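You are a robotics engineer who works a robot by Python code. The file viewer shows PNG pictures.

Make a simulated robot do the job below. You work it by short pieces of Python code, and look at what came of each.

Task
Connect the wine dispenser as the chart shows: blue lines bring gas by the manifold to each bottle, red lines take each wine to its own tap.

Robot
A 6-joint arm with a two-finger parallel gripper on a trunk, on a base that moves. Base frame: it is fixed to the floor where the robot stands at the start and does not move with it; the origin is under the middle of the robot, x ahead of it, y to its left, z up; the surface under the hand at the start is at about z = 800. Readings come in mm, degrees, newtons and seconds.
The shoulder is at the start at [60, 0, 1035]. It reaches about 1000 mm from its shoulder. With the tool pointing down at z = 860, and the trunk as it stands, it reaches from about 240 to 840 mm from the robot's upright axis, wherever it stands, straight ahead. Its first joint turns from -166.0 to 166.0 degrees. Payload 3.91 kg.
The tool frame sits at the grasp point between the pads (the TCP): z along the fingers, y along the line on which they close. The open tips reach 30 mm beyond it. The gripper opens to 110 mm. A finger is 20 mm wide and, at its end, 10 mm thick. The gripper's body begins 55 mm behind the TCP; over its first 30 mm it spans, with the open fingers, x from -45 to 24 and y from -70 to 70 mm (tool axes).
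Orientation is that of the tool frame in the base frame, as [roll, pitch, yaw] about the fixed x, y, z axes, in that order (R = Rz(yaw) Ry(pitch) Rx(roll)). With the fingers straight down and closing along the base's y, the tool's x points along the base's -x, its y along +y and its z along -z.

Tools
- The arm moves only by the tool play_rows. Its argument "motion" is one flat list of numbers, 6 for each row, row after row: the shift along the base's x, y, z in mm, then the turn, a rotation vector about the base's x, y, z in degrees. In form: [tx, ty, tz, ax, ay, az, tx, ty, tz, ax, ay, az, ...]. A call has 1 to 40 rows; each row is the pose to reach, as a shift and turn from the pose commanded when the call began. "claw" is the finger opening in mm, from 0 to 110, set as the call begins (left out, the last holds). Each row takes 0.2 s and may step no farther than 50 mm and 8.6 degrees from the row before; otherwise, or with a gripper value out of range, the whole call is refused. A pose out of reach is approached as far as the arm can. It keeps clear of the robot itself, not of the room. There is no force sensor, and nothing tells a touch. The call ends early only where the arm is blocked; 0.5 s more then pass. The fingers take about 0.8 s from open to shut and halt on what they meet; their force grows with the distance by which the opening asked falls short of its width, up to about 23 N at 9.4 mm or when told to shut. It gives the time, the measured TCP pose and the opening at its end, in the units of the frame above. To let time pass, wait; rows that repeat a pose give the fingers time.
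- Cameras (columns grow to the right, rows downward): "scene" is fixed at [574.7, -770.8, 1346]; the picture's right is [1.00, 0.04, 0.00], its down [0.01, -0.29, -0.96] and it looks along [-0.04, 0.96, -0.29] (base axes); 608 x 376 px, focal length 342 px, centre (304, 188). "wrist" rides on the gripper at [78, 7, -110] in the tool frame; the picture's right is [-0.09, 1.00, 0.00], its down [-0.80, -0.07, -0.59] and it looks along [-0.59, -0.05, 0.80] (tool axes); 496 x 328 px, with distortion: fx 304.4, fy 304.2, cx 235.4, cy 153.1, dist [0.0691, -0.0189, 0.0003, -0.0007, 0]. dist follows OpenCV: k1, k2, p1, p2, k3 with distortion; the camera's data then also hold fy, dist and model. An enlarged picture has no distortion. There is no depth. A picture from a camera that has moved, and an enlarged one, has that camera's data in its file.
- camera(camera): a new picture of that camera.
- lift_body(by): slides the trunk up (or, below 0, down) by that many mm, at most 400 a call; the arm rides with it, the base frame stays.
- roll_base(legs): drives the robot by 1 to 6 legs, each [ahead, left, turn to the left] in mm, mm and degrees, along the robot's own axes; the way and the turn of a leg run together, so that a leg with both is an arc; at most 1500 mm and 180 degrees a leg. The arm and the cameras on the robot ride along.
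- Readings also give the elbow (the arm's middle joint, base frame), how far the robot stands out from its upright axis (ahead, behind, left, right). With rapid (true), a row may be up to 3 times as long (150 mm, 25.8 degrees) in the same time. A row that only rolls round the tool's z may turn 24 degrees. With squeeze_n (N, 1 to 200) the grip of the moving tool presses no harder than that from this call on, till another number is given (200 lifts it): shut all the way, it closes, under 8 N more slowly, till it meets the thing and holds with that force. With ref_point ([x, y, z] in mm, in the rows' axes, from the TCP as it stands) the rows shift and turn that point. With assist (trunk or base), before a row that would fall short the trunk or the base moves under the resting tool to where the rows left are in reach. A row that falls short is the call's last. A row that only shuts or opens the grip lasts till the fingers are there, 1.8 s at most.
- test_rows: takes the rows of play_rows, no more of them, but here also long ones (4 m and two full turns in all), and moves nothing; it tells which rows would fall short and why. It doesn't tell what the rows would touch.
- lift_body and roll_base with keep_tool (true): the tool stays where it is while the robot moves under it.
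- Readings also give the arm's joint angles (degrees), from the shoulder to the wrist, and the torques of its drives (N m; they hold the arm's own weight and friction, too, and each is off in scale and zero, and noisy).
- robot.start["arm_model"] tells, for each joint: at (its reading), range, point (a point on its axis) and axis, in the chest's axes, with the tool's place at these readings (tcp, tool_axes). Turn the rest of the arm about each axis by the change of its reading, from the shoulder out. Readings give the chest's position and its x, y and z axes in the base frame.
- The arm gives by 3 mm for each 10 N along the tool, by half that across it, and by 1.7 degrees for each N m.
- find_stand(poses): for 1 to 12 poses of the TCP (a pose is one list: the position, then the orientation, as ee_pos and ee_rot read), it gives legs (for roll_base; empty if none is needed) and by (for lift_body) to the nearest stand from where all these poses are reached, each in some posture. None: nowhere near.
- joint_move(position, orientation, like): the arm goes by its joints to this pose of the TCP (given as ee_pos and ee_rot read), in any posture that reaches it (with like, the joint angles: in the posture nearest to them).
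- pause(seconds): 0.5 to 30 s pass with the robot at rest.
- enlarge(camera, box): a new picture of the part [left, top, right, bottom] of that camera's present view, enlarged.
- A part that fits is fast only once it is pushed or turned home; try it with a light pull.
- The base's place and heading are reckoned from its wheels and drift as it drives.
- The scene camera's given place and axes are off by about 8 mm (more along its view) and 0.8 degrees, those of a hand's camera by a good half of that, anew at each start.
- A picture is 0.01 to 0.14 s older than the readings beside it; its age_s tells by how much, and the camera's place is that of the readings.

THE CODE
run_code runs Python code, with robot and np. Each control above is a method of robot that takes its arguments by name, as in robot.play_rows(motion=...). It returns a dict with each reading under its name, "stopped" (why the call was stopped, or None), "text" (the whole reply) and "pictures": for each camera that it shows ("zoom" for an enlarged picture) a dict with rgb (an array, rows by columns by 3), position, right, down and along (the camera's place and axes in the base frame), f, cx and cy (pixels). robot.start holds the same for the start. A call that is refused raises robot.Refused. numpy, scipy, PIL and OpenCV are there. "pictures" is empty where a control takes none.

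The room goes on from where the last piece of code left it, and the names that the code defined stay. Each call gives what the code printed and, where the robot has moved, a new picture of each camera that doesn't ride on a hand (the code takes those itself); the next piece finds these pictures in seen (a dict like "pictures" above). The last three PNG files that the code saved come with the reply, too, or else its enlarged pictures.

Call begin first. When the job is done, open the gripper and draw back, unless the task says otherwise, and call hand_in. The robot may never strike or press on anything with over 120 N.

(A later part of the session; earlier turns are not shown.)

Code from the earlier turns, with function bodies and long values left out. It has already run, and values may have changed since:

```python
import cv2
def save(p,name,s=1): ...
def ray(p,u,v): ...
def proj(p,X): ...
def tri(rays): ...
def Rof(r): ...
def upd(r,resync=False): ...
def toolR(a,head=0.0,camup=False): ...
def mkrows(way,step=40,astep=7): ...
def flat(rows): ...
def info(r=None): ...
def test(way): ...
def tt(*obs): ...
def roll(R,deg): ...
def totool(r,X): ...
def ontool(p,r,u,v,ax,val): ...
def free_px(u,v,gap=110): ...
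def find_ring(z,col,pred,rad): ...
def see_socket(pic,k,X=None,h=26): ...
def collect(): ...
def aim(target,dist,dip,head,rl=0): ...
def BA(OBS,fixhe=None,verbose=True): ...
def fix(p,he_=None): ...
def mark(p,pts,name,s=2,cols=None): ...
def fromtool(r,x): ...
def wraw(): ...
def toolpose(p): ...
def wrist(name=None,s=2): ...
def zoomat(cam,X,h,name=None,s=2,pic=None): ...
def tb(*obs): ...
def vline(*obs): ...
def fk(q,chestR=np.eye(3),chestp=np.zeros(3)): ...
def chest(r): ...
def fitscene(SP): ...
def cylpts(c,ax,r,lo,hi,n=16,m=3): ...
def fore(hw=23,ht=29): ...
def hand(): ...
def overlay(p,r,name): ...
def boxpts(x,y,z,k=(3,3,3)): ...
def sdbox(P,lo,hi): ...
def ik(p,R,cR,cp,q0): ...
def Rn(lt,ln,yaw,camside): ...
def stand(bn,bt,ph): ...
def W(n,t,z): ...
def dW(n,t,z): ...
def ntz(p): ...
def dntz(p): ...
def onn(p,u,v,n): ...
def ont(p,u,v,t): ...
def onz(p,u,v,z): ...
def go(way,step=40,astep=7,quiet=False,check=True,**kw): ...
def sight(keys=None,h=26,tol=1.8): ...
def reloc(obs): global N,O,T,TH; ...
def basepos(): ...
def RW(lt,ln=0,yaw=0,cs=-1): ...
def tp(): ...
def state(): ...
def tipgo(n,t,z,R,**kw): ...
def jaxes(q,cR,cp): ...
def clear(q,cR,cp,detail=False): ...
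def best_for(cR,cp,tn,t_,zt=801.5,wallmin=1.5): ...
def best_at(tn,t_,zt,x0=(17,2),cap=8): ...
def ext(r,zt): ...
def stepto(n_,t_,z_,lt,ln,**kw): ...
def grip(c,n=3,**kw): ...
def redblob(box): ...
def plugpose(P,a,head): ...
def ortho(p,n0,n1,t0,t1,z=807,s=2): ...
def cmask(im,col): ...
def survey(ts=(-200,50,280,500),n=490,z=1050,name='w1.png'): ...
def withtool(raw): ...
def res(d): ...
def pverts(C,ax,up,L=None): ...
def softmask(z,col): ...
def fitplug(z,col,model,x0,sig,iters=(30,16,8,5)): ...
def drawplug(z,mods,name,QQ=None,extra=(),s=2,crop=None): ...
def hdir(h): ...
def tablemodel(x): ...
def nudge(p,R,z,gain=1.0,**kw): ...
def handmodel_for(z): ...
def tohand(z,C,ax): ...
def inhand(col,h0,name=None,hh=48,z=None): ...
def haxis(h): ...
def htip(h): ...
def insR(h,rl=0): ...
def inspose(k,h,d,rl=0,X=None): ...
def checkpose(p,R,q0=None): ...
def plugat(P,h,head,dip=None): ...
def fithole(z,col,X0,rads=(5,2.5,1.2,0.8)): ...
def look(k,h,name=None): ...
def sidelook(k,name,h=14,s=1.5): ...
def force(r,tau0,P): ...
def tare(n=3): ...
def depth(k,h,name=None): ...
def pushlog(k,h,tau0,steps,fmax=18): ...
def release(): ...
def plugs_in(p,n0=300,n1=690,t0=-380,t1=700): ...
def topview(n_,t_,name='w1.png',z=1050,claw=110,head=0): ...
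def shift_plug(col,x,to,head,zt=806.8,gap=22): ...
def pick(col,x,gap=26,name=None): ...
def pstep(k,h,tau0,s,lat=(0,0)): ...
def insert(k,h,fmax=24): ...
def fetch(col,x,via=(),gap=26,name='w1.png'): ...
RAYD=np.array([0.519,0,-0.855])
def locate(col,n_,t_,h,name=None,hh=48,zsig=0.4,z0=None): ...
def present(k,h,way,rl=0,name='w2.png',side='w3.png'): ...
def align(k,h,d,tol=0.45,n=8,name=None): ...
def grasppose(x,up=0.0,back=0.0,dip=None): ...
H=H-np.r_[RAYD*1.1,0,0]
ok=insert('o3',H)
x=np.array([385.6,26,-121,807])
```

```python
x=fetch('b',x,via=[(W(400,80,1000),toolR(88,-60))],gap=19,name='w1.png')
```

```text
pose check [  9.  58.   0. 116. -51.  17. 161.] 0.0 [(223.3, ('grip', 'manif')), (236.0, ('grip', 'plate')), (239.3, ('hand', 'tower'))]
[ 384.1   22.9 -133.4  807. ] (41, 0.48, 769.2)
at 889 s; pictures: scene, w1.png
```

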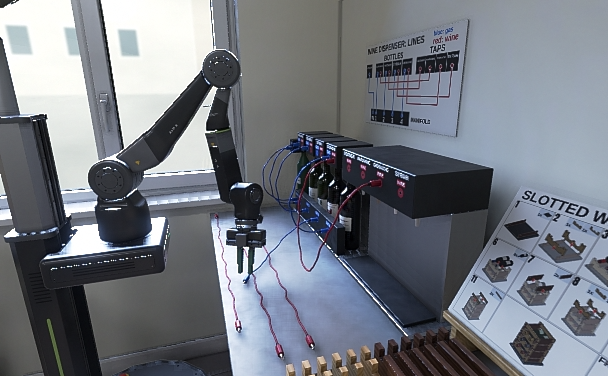

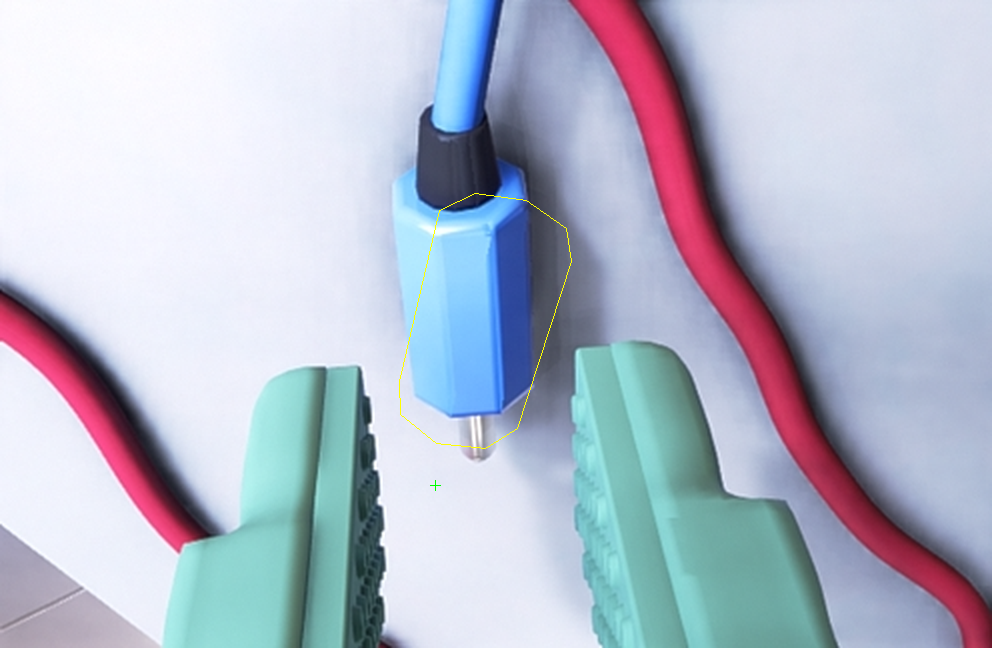

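```python
TH_={'b':0.33,'r':0.27}
def softmask(z,col):
    im=cv2.GaussianBlur(z['rgb'].astype(np.float32),(0,0),0.8);R_,G_,B_=im[...,0],im[...,1],im[...,2]
    if col=='r': s=((R_-G_)/(R_+25)-TH_['r'])*8
    else: s=np.minimum(((B_-R_)/(B_+25)-TH_['b'])*8,((B_-G_)/(B_+25)-0.06)*12)
    green=(G_>R_+10)&(G_>B_-2)
    return np.clip(s,-1,1),green
TH_['b']=0.21
x,q,z=locate('b',385,27,-120,name='w1.png',hh=60); print(x,q)
```

```text
[ 385.8   28.6 -118.2  808. ] (87, 0.06, 809.1)
at 889 s; pictures: w1.png
```

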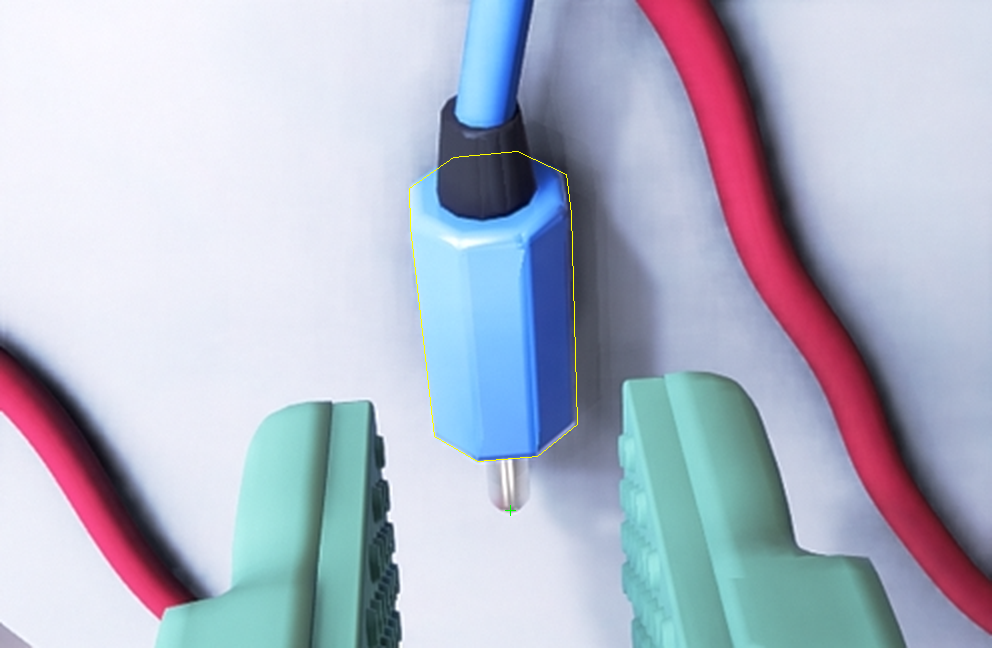

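```python
H=pick('b',x,gap=19,name='w1.png'); TH_['b']=0.33
e=present('g3',H,[plugat((430,120,880),H,-110),plugat((485,210,1020),H,-60),plugat((590,258,1135),H,-10)])
```

```text
pick err [-0.8 -0.3 -0.1] (95, 0.04, 809.9) [ 386.9   26.9 -118.   808. ]
gap 13.1 before [-1.5 -1.  26.8 76.1 -0.2] held [-2.  -0.6 26.5 76.1  0. ] (102, 0.08)
clear [-15.  40.   0.  63.  -4.  64.  16.] 0.0 [(9.9, ('grip', 'heads')), (78.2, ('hand', 'heads')), (113.7, ('grip', 'bottles'))]
shift in hand [ 0.1 -0.   0. ] (93, 0.14)
align [[26.1, -2.0, -1.5], [13.3, -0.5, 0.3]] r 3.24 72
align [[13.3, -0.5, 0.3], [4.3, 0.7, 0.3], [4.3, 0.7, 0.3], [3.7, -1.1, 1.0], [4.1, -0.5, -0.3], [5.0, 0.5, 0.3], [3.8, 0.4, -1.0], [3.9, 0.3, -1.0]] r 3.21 56
at 906 s; pictures: scene, w1.png, w2.png, w3.png
```

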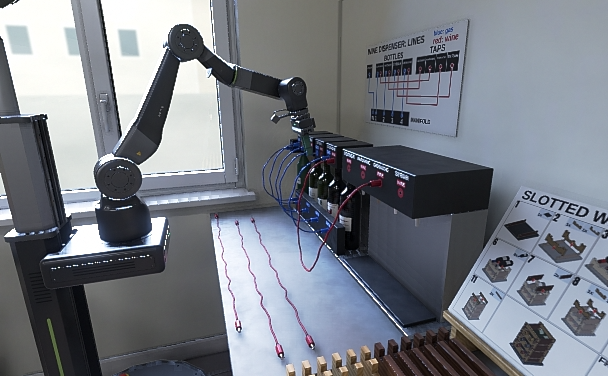

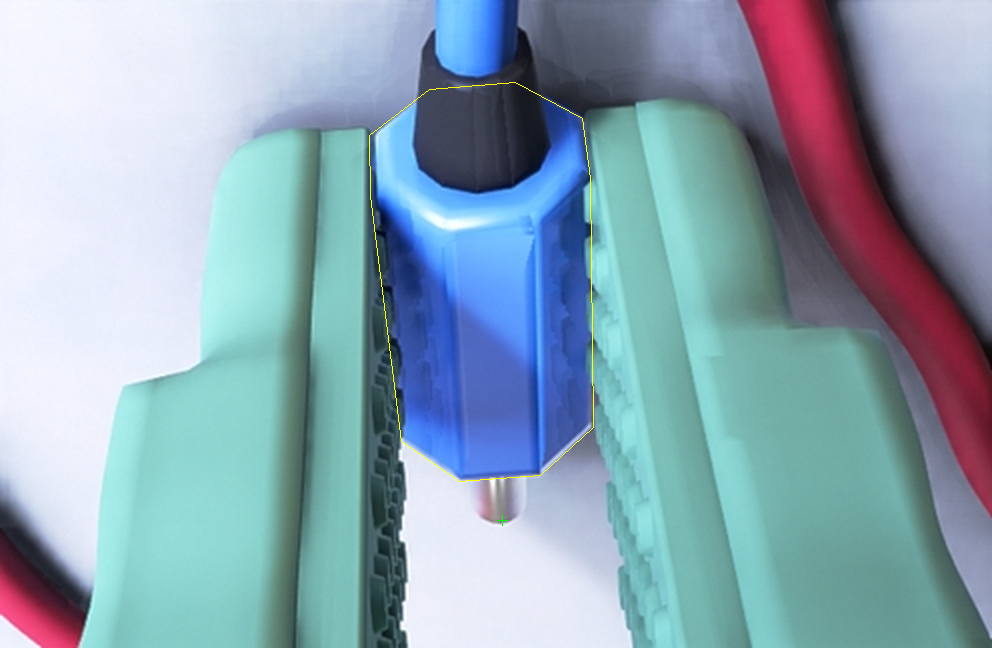

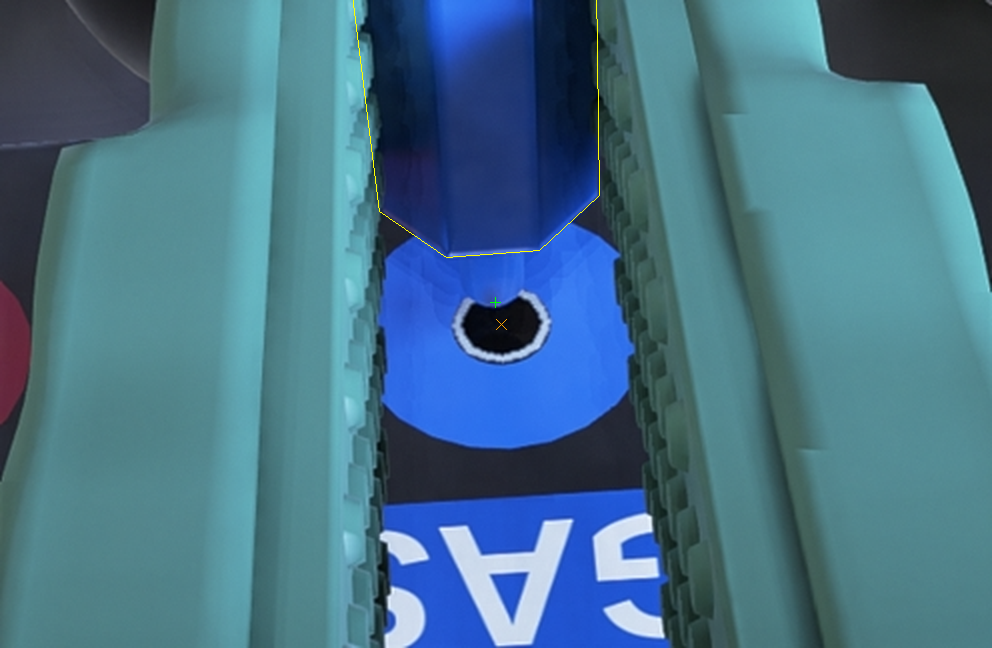

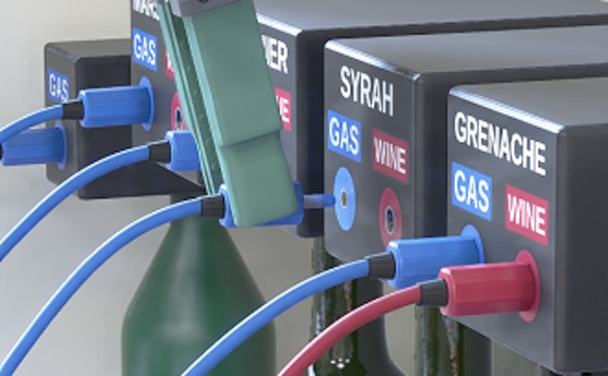

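```python
H=H-np.r_[RAYD*2.0,0,0]
align('g3',H,2.2); zs=sidelook('g3','w3.png',h=12,s=1)
ok=insert('g3',H)
if ok:
    release(); go([(W(500,230,1230),toolR(75,0))],quiet=True); zs=sidelook('g3','w2.png',h=30,s=1)
    save(robot.enlarge(camera='scene',box=[195,125,435,376])['pictures']['zoom'],'w1.png',2)
else: zs=sidelook('g3','w2.png',h=22,s=1)
```

```text
align [[2.5, 0.3, 0.4]] r 3.21 56
push [(-2.7, 0.1), (-0.1, 0.1), (0.9, -0.1), (0.8, 2.2), (4.1, 2.5), (5.1, 4.1), (5.6, 5.1), (7.7, 4.9), (8.2, 6.1), (9.0, 9.3), (9.2, 10.1), (10.1, 12.9), (12.4, 10.4), (14.2, 11.9), (14.2, 12.7), (14.1, 17.7)] F [-17.7   0.4   0.3]
pull [(14.3, -10.1), (14.2, -4.8), (14.2, -2.5), (14.3, 0.5), (14.4, 3.1), (14.3, 6.9)]
at 921 s; pictures: scene, w3.png, w2.png, w1.png
```

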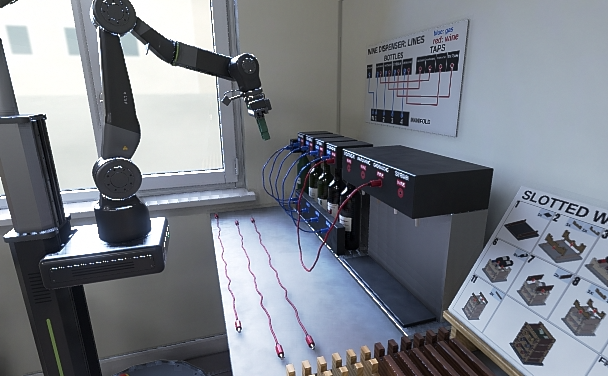

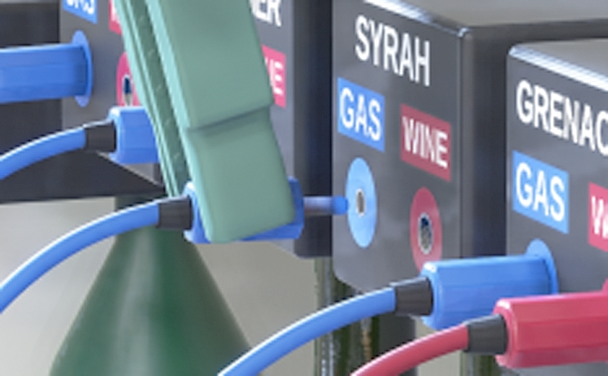

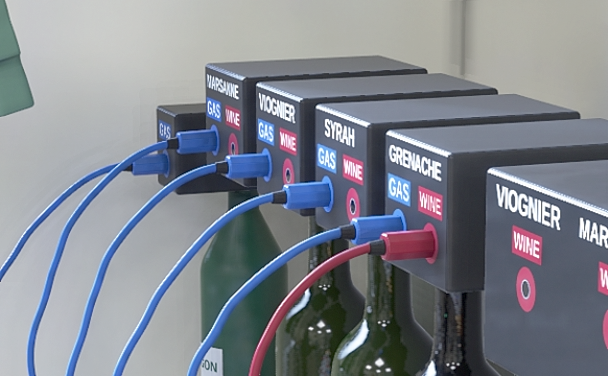

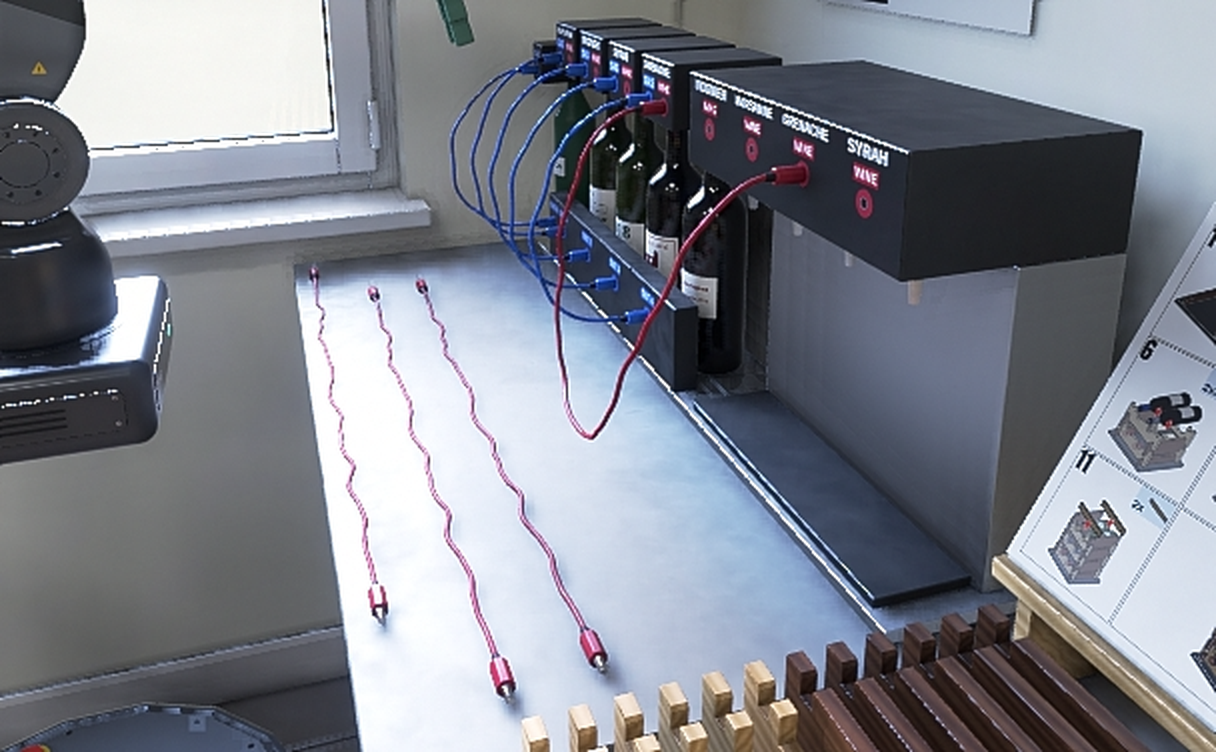

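```python
x=fetch('r',(485.5,-289.8,-90),via=[[(W(430,0,1150),toolR(78,-30)),(W(450,-230,1020),toolR(78,-80))]],name=None)
H=pick('r',x,name='w1.png')
e=present('t4',H,[plugat((490,-295,920),H,-85),plugat((520,-295,1080),H,-50),plugat((600,-285,1138),H,-8)])
```

```text
pose check [ 37.  69.   0.  71. -21.  33.  69.] 0.0 [(101.1, ('grip', 'slats')), (121.3, ('hand', 'slats')), (161.3, ('fore', 'tower'))]
[ 484.9 -286.2  -90.1  807.5] (70, 0.05, 805.7)
pick err [-0.6 -0.6 -0.3] (108, 0.08, 805.5) [ 483.5 -286.1  -90.1  807.5]
gap 12.7 before [-1.5 -1.  27.  76.2  0.2] held [-1.7 -0.7 26.9 76.2  0. ] (109, 0.13)
clear [ 33.  65.   0.  14.   7.  90. -33.] 0.0 [(9.6, ('grip', 'tower')), (80.2, ('grip', 'board')), (82.1, ('grip', 'towerb'))]
shift in hand [-0.1  0.7 -0.1] (89, 0.15)
align [[27.4, -1.4, -0.7], [11.0, -0.7, 1.1], [11.1, -0.1, 0.8], [11.0, -0.1, 0.8], [11.9, -0.4, -0.4]] r 4.63 72
align [[11.9, -0.4, -0.4], [3.8, -0.1, -1.5], [4.4, -0.7, 0.6], [4.5, -0.7, -1.0], [4.5, -0.7, -0.8], [4.1, 1.0, 0.5], [5.0, 0.9, 0.2], [4.0, -0.3, 0.5]] r 4.66 55
at 945 s; pictures: scene, w1.png, w2.png, w3.png
```

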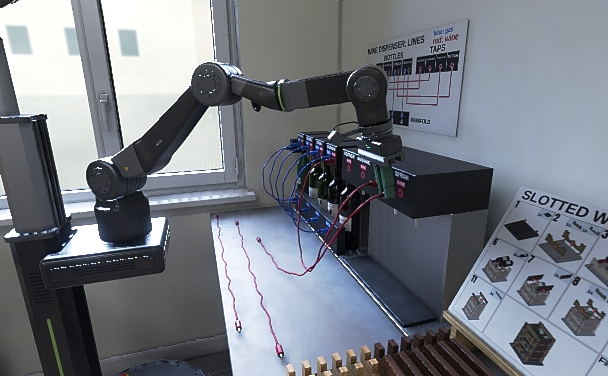

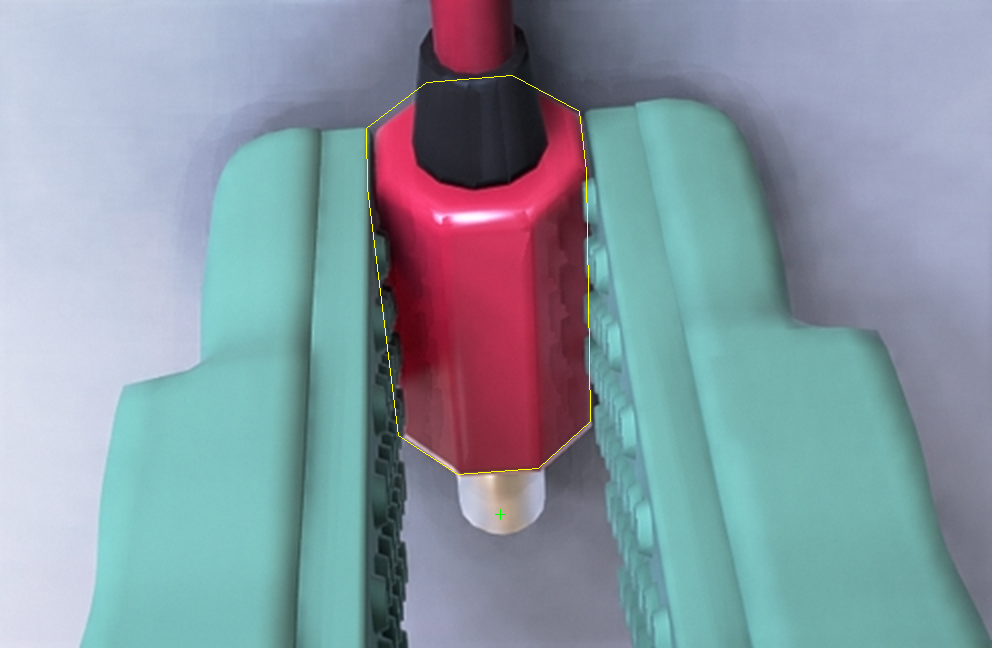

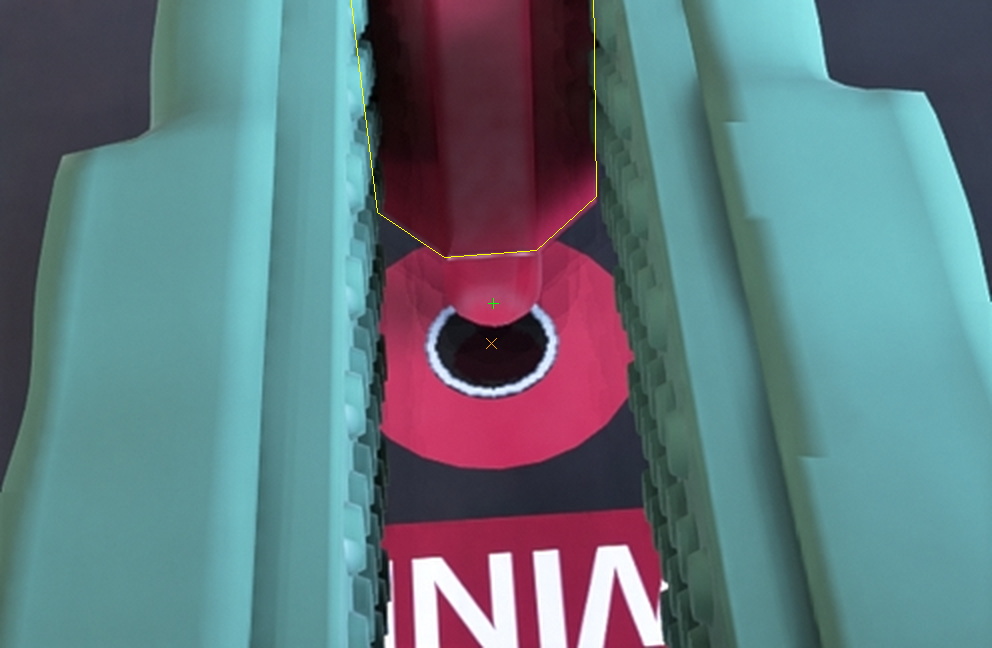

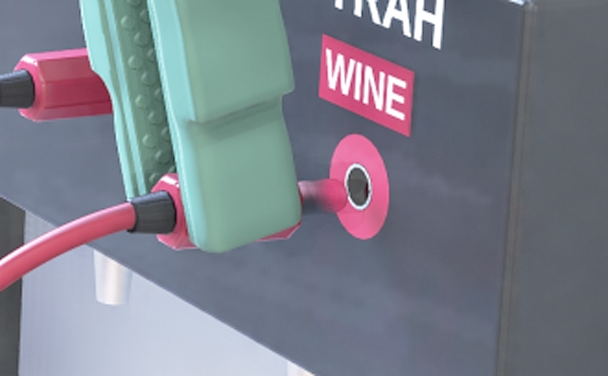

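```python
H=H-np.r_[RAYD*1.1,0,0]
align('t4',H,2.2)
ok=insert('t4',H)
if ok:
    release(); go([(W(500,-230,1230),toolR(76,0))],quiet=True); zs=sidelook('t4','w2.png',h=35,s=1); go([(W(410,100,1150),toolR(90,0))],quiet=True); pl=topview(420,260)
else: zs=sidelook('t4','w2.png',h=22,s=1)
```

```text
align [[3.2, -0.3, 1.2], [2.9, 0.5, 0.7], [3.0, -1.1, 0.3], [2.9, -1.0, 0.1], [2.8, -0.0, -1.1], [2.0, 1.0, -0.3], [2.1, 1.0, -0.3], [2.8, -0.4, 0.4]] r 4.67 52
push [(-1.6, 0.2), (-1.3, 0.1), (1.5, 0.6), (1.6, 1.5), (4.6, 3.2), (5.2, 4.3), (7.2, 3.6), (8.0, 5.8), (8.4, 7.0), (9.2, 9.1), (9.2, 10.5), (9.8, 12.7), (12.1, 10.6), (14.0, 10.9), (14.0, 12.9), (14.1, 17.7)] F [-17.7   1.   -1.3]
pull [(14.2, -13.2), (14.1, -8.4), (14.3, -3.0), (14.2, -0.6), (14.3, 2.3), (14.2, 5.7)]
[('r', 474.2, 294.6, 94.2)]
at 967 s; pictures: scene, w2.png, w1.png
```

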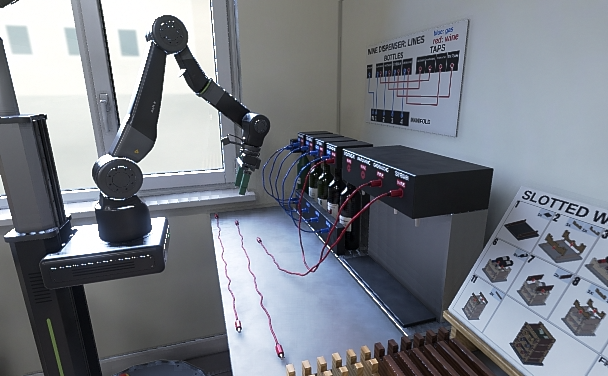

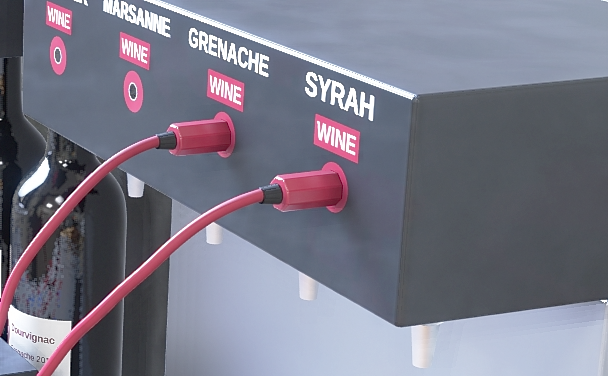

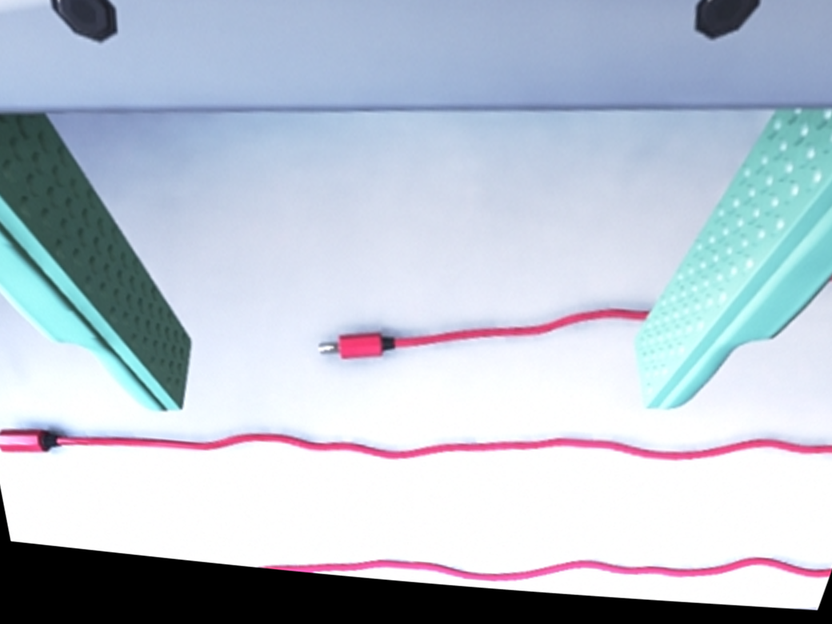

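```python
x=fetch('r',(474.2,294.6,94.2),via=[(W(440,280,1000),toolR(85,55))],name=None)
H=pick('r',x,name=None); H=H-np.r_[RAYD*0.7,0,0]
e=present('w3',H,[plugat((470,270,930),H,80),plugat((490,235,1100),H,35),plugat((560,220,1150),H,5)])
```

```text
pose check [ -16.   58.    0.   95.   31.   27. -106.] 0.0 [(163.8, ('grip', 'manif')), (171.6, ('grip', 'plate')), (173.7, ('fore', 'heads'))]
[473.3 294.6  94.6 807.5] (67, 0.04, 802.2)
pick err [ 0.2 -0.4  0.1] (104, 0.04, 804.4) [473.  294.7  94.3 807.5]
gap 13.0 before [-0.5 -0.7 26.4 76.  -0.2] held [-1.  -0.5 26.  76.   0. ] (111, 0.18)
clear [-11.  39.   0.  64.  -3.  63.  12.] 0.0 [(9.3, ('grip', 'heads')), (78.4, ('hand', 'heads')), (113.7, ('grip', 'bottles'))]
shift in hand [0.1 0.1 0.1] (68, 0.1)
align [[27.6, -2.1, -0.7], [13.8, 0.0, 0.0], [11.4, -0.2, -0.1]] r 4.64 72
align [[11.4, -0.2, -0.1], [4.4, -0.4, 0.7], [4.6, -0.6, 0.5], [2.2, -0.3, 0.7], [3.5, -0.2, -0.9], [3.4, 0.1, -0.8], [3.4, 0.4, -0.9], [3.2, 0.8, 0.3]] r 4.66 53
at 990 s; pictures: scene, w2.png, w3.png
```

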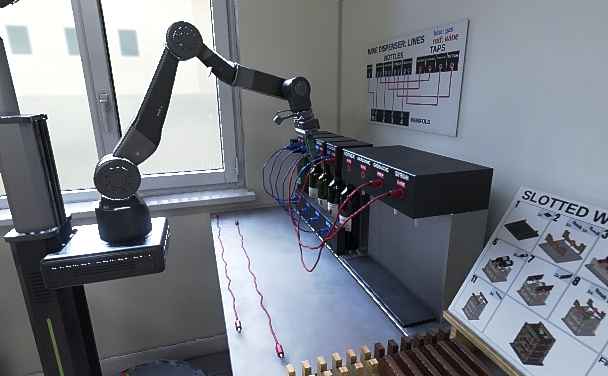

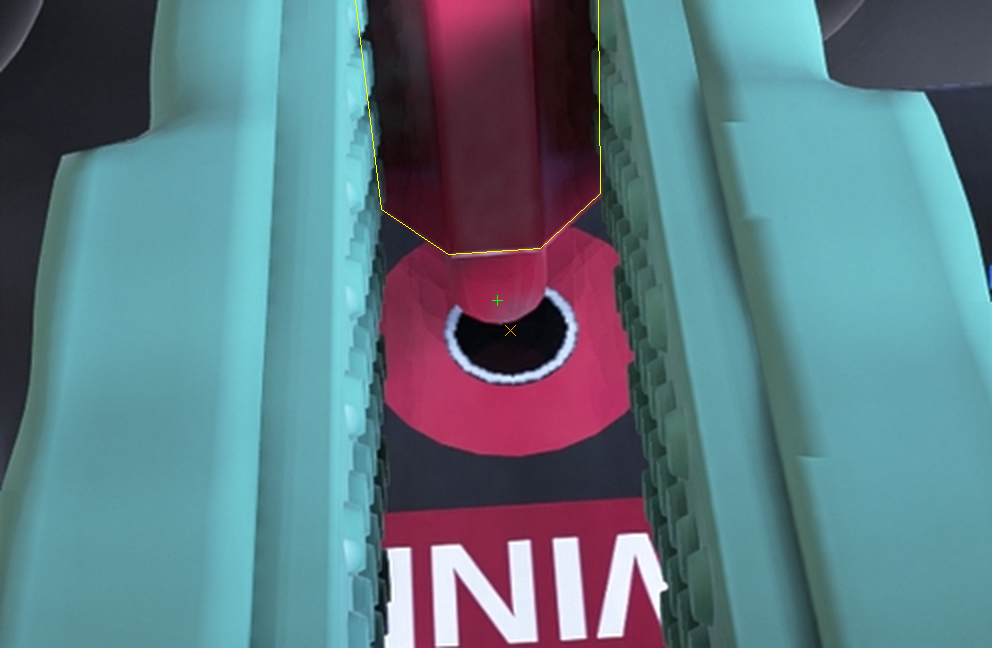

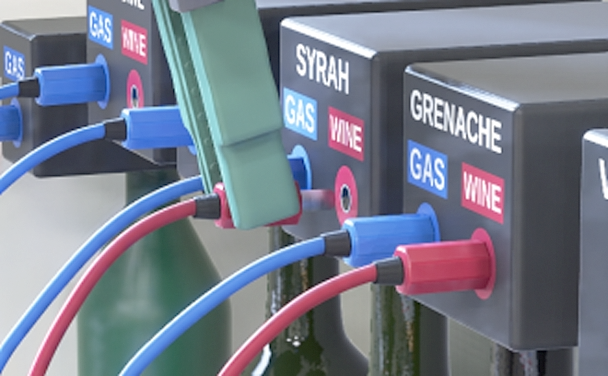

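```python
align('w3',H,2.2)
ok=insert('w3',H)
if ok:
    release(); go([(W(490,200,1230),toolR(76,0))],quiet=True); zs=sidelook('w3','w2.png',h=30,s=1)
    x=fetch('r',(413.1,-296.3,-89),via=[[(W(400,0,1180),toolR(78,-30)),(W(400,-230,1020),toolR(78,-80))]],name='w1.png')
else: zs=sidelook('w3','w2.png',h=22,s=1)
```

```text
align [[3.2, 0.8, 0.3], [3.3, 1.1, 0.1], [2.9, -0.5, 0.9], [3.0, -0.5, 0.8], [3.5, -0.2, -0.7], [1.9, -0.5, 0.4], [2.2, -0.5, 0.2], [2.7, 0.9, -0.0]] r 4.7 52
push [(1.3, -0.2), (1.7, 0.1), (2.8, 0.0), (3.9, 1.9), (4.6, 2.1), (6.1, 4.4), (8.0, 3.3), (8.5, 5.4), (9.0, 7.0), (9.6, 9.1), (10.3, 11.9), (10.7, 13.6), (13.4, 10.2), (14.5, 11.8), (14.6, 16.4)] F [-16.4   0.7  -0.1]
pull [(14.6, -9.3), (14.6, -4.0), (14.7, -0.8), (14.7, 0.4), (14.7, 6.7)]
pose check [ 43.  66.   0.  81. -24.  25.  67.] 0.0 [(94.3, ('grip', 'slats')), (114.7, ('hand', 'slats')), (209.8, ('fore', 'slats'))]
[ 413.1 -294.9  -90.2  807.5] (70, 0.04, 807.1)
at 1014 s; pictures: scene, w2.png, w1.png
```

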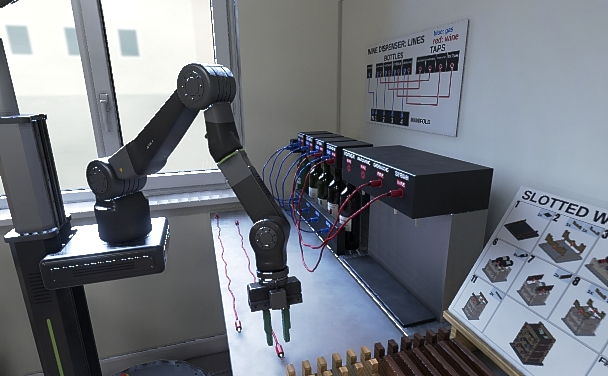

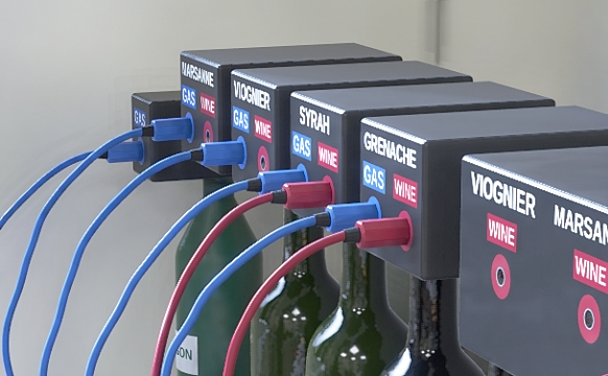

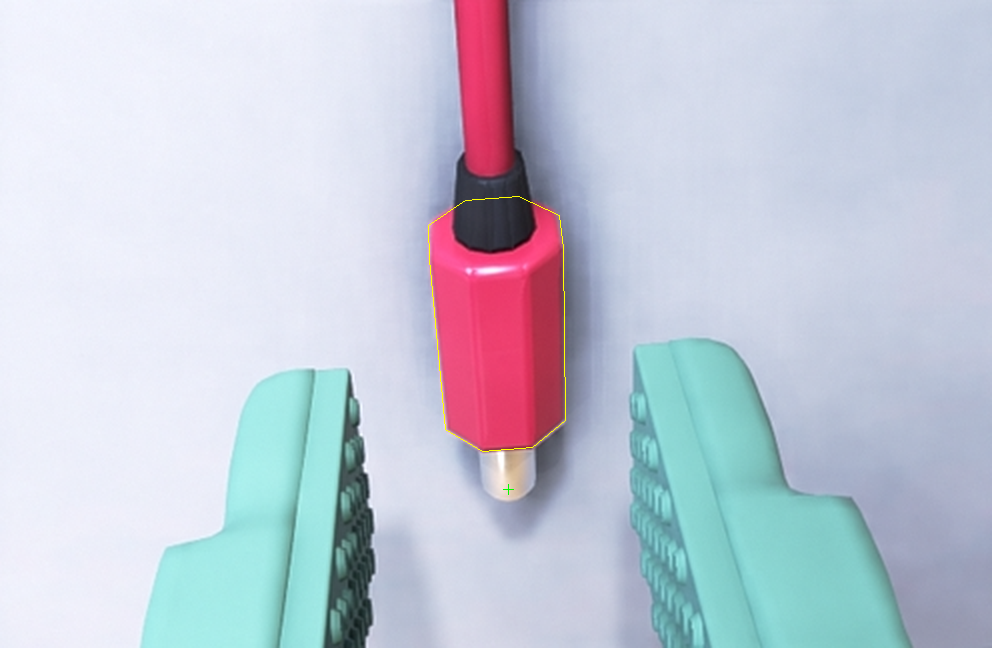

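```python
H=pick('r',x,name=None); H=H-np.r_[RAYD*0.7,0,0]
e=present('t1',H,[plugat((420,-240,950),H,-85),plugat((470,-130,1120),H,-50),plugat((570,-20,1150),H,-5)])
```

```text
pick err [-0.2 -0.9 -0.4] (109, 0.06, 806.1) [ 412.2 -293.8  -90.2  807.5]
gap 13.2 before [-1.8 -0.6 27.2 76.3 -0.2] held [-1.5 -0.6 27.3 76.3  0. ] (112, 0.13)
clear [ 12.  43.   0.  56.   3.  68. -13.] 0.0 [(10.0, ('grip', 'tower')), (52.2, ('grip', 'heads')), (82.7, ('grip', 'towerb'))]
shift in hand [-0.1  0.4 -0.1] (73, 0.1)
align [[29.8, -4.3, 0.6], [9.8, 1.0, 0.5], [11.2, 0.4, -1.3], [12.0, 0.1, -1.3], [10.8, 0.1, 0.6]] r 4.65 72
align [[10.8, 0.1, 0.6], [3.6, 0.6, 0.5], [4.3, 0.6, 0.6], [4.4, -0.0, 0.1]] r 4.64 55
at 1031 s; pictures: scene, w2.png, w3.png
```

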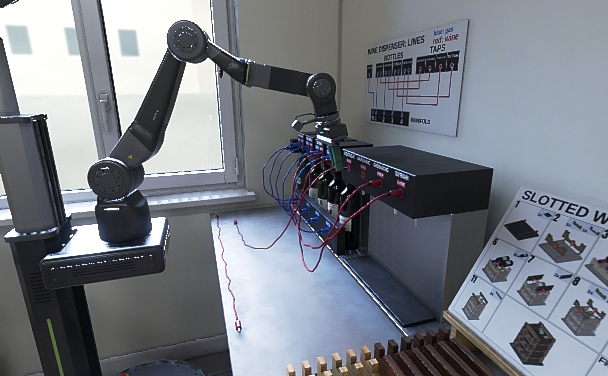

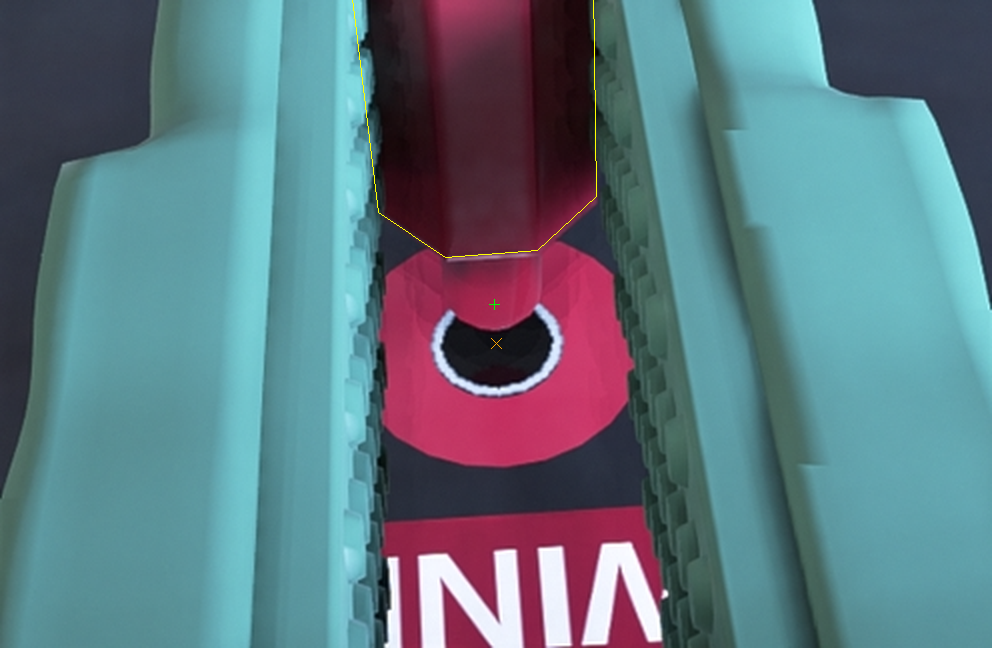

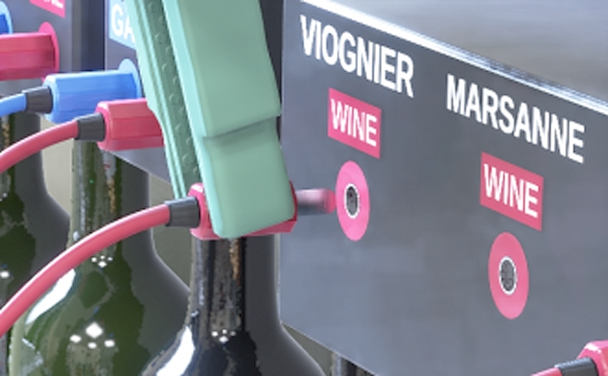

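```python
ok=insert('t1',H)
if ok:
    release(); go([(W(480,30,1230),toolR(76,0))],quiet=True); zs=sidelook('t1','w2.png',h=35,s=1); go([(W(400,330,1150),toolR(90,0))],quiet=True); pl=topview(400,450)
else: zs=sidelook('t1','w2.png',h=22,s=1)
```

```text
push [(-3.0, -0.1), (-1.0, -0.3), (0.7, 0.1), (1.8, 0.1), (3.6, 0.4), (4.6, 1.9), (5.2, 3.0), (5.9, 4.6), (7.9, 3.7), (8.1, 4.6), (9.1, 7.6), (10.0, 10.6), (10.2, 12.2), (10.7, 14.0), (13.8, 10.1), (14.5, 11.1), (14.4, 14.5), (14.4, 19.3)] F [-19.3   1.1  -3.2]
pull [(14.5, -14.1), (14.5, -7.7), (14.7, -0.5), (14.6, 1.7), (14.7, 8.3)]
[('r', 335.8, 613.9, 86.8), ('r', 408.4, 513.7, 88.6)]
at 1053 s; pictures: scene, w2.png, w1.png
```

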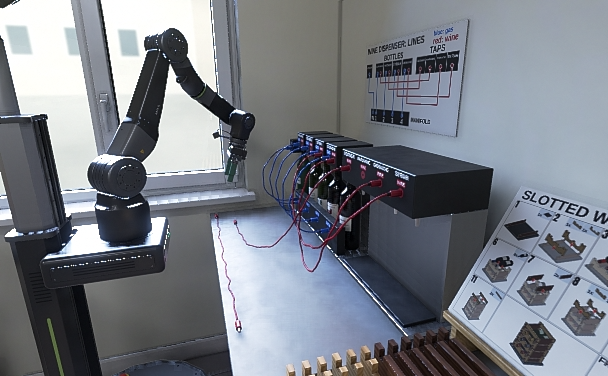

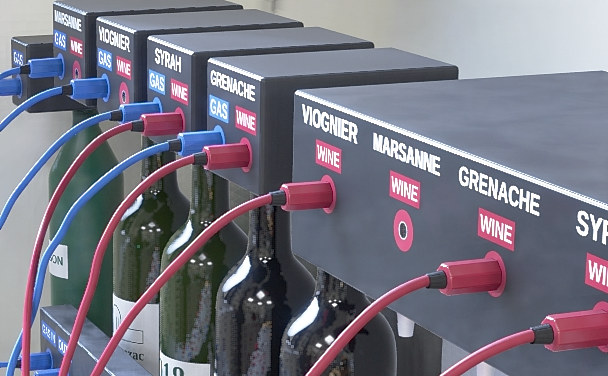

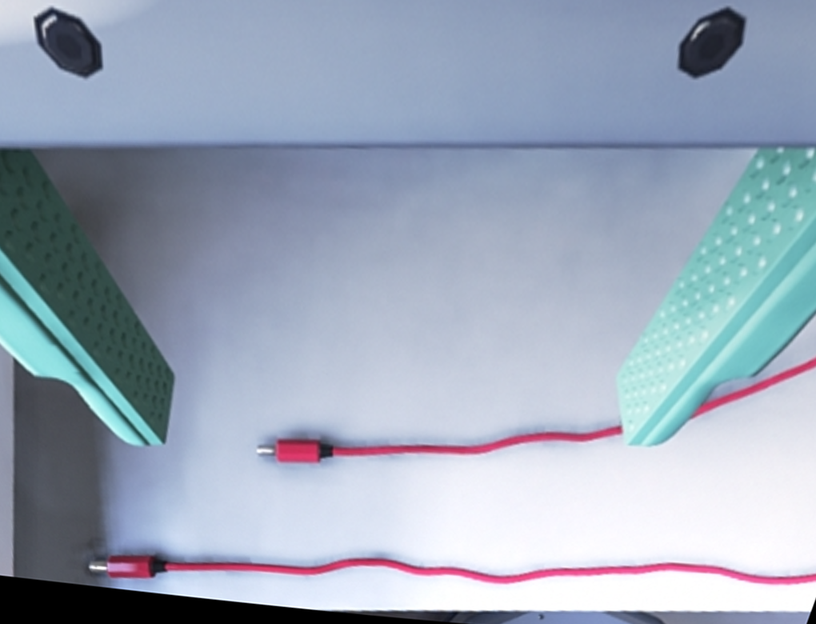

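```python
x=fetch('r',(408.4,513.7,88.6),via=[(W(400,470,1000),toolR(85,55))],name=None)
H=pick('r',x,name=None); H=H-np.r_[RAYD*0.7,0,0]
e=present('w2',H,[plugat((420,460,930),H,80),plugat((470,370,1100),H,35),plugat((560,335,1150),H,5)])
```

```text
pose check [-45.  59.   0.  92.  28.  21. -69.] 0.0 [(129.7, ('grip', 'sill')), (159.4, ('hand', 'sill')), (177.6, ('grip', 'lwall2'))]
[408.5 513.6  89.6 807.5] (70, 0.04, 802.2)
pick err [0.  1.1 0.1] (106, 0.05, 804.2) [409.9 513.6  89.5 807.5]
gap 13.1 before [-2.  -0.5 26.8 76.1 -0. ] held [-1.5 -0.5 27.1 76.1  0. ] (112, 0.22)
clear [-21.  42.   0.  60.  -6.  66.  23.] 0.0 [(10.0, ('grip', 'heads')), (79.5, ('hand', 'heads')), (114.9, ('grip', 'bottles'))]
shift in hand [0.1 0.2 0. ] (69, 0.06)
align [[25.9, -3.2, -0.5], [14.9, -1.0, -0.4], [12.9, -0.4, -1.0], [11.2, 0.5, 0.8], [13.0, 0.2, 0.3]] r 4.67 72
align [[13.0, 0.2, 0.3], [2.6, -0.7, 0.9], [2.6, 0.3, 0.4]] r 4.66 52
at 1074 s; pictures: scene, w2.png, w3.png
```

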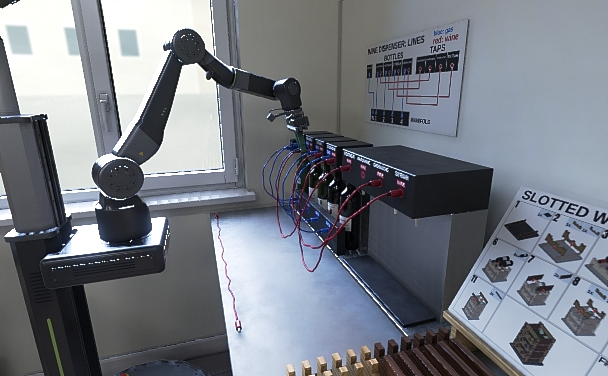

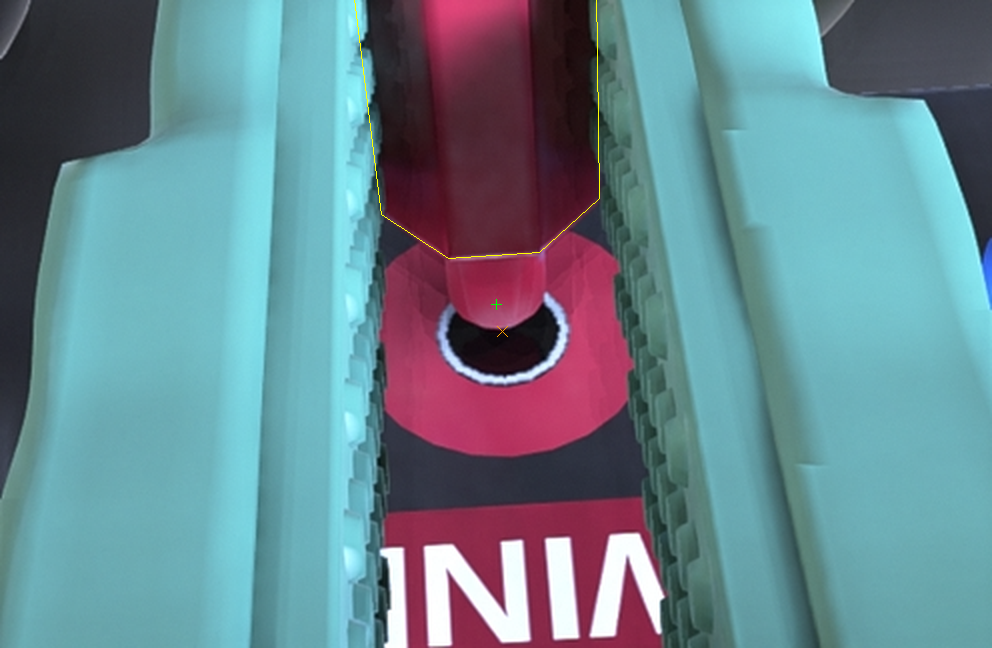

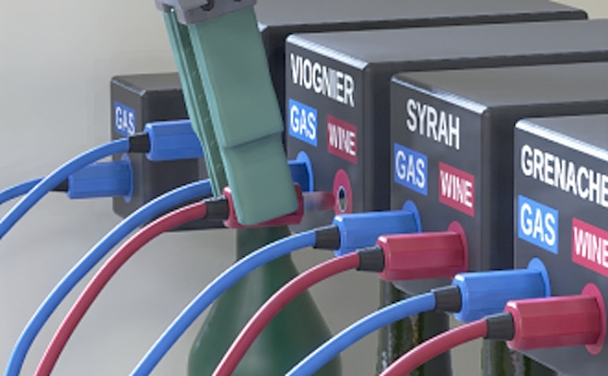

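```python
import inspect
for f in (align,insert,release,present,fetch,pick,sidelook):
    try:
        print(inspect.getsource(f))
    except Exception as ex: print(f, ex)
print(H)
H=H-np.r_[RAYD*1.0,0,0]; e=align('w2',H,2.2); print(e)
sidelook('w2','w3.png')
wrist('w2.png')
```

```text
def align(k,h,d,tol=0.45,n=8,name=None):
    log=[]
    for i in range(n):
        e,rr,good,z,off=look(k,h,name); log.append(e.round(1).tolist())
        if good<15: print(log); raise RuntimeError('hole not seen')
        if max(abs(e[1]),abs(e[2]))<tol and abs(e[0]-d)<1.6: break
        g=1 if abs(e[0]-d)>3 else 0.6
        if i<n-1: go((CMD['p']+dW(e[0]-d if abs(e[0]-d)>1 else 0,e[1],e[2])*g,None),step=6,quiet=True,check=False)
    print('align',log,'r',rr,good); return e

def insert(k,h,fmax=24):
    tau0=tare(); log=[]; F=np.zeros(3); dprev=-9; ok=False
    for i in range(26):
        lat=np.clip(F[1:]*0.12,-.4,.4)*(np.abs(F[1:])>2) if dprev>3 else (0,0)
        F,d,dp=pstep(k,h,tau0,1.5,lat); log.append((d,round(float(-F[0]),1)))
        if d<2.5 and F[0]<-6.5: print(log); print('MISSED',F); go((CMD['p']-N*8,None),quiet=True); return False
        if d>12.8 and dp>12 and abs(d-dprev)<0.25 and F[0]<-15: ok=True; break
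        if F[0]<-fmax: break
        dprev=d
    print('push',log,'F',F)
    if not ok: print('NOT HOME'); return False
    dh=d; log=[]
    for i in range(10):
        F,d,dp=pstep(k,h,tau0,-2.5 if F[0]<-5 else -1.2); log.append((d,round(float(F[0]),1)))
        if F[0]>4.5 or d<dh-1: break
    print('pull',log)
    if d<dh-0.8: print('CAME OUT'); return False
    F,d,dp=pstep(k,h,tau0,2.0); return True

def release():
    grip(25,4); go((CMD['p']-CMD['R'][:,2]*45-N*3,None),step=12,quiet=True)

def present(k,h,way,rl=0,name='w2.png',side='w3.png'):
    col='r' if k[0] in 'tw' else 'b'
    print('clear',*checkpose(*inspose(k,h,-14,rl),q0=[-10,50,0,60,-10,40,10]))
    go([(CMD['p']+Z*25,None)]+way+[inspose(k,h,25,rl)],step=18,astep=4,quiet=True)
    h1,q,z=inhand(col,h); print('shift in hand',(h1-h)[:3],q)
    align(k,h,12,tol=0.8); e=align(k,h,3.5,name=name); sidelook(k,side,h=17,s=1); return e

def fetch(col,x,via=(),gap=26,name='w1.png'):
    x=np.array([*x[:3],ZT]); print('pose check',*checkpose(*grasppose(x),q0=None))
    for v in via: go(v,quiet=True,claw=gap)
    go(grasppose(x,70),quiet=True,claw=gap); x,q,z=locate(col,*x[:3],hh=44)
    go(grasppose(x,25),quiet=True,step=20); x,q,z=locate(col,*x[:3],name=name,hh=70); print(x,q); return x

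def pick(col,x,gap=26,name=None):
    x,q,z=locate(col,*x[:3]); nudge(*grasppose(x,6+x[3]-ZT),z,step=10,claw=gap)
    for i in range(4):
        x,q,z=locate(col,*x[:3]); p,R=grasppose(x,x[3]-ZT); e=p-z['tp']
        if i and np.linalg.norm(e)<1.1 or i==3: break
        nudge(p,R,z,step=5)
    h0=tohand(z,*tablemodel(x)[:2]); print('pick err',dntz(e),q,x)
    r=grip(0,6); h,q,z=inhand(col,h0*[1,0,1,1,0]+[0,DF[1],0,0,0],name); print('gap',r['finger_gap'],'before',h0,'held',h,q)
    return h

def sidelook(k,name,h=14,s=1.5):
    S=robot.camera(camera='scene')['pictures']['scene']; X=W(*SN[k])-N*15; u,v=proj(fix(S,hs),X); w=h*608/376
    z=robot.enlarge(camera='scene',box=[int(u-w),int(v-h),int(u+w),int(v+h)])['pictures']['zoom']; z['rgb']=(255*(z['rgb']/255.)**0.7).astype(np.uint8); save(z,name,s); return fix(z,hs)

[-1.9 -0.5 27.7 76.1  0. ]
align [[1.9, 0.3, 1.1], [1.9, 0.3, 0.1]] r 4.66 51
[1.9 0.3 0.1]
at 1074 s; pictures: scene, w3.png, w2.png
```

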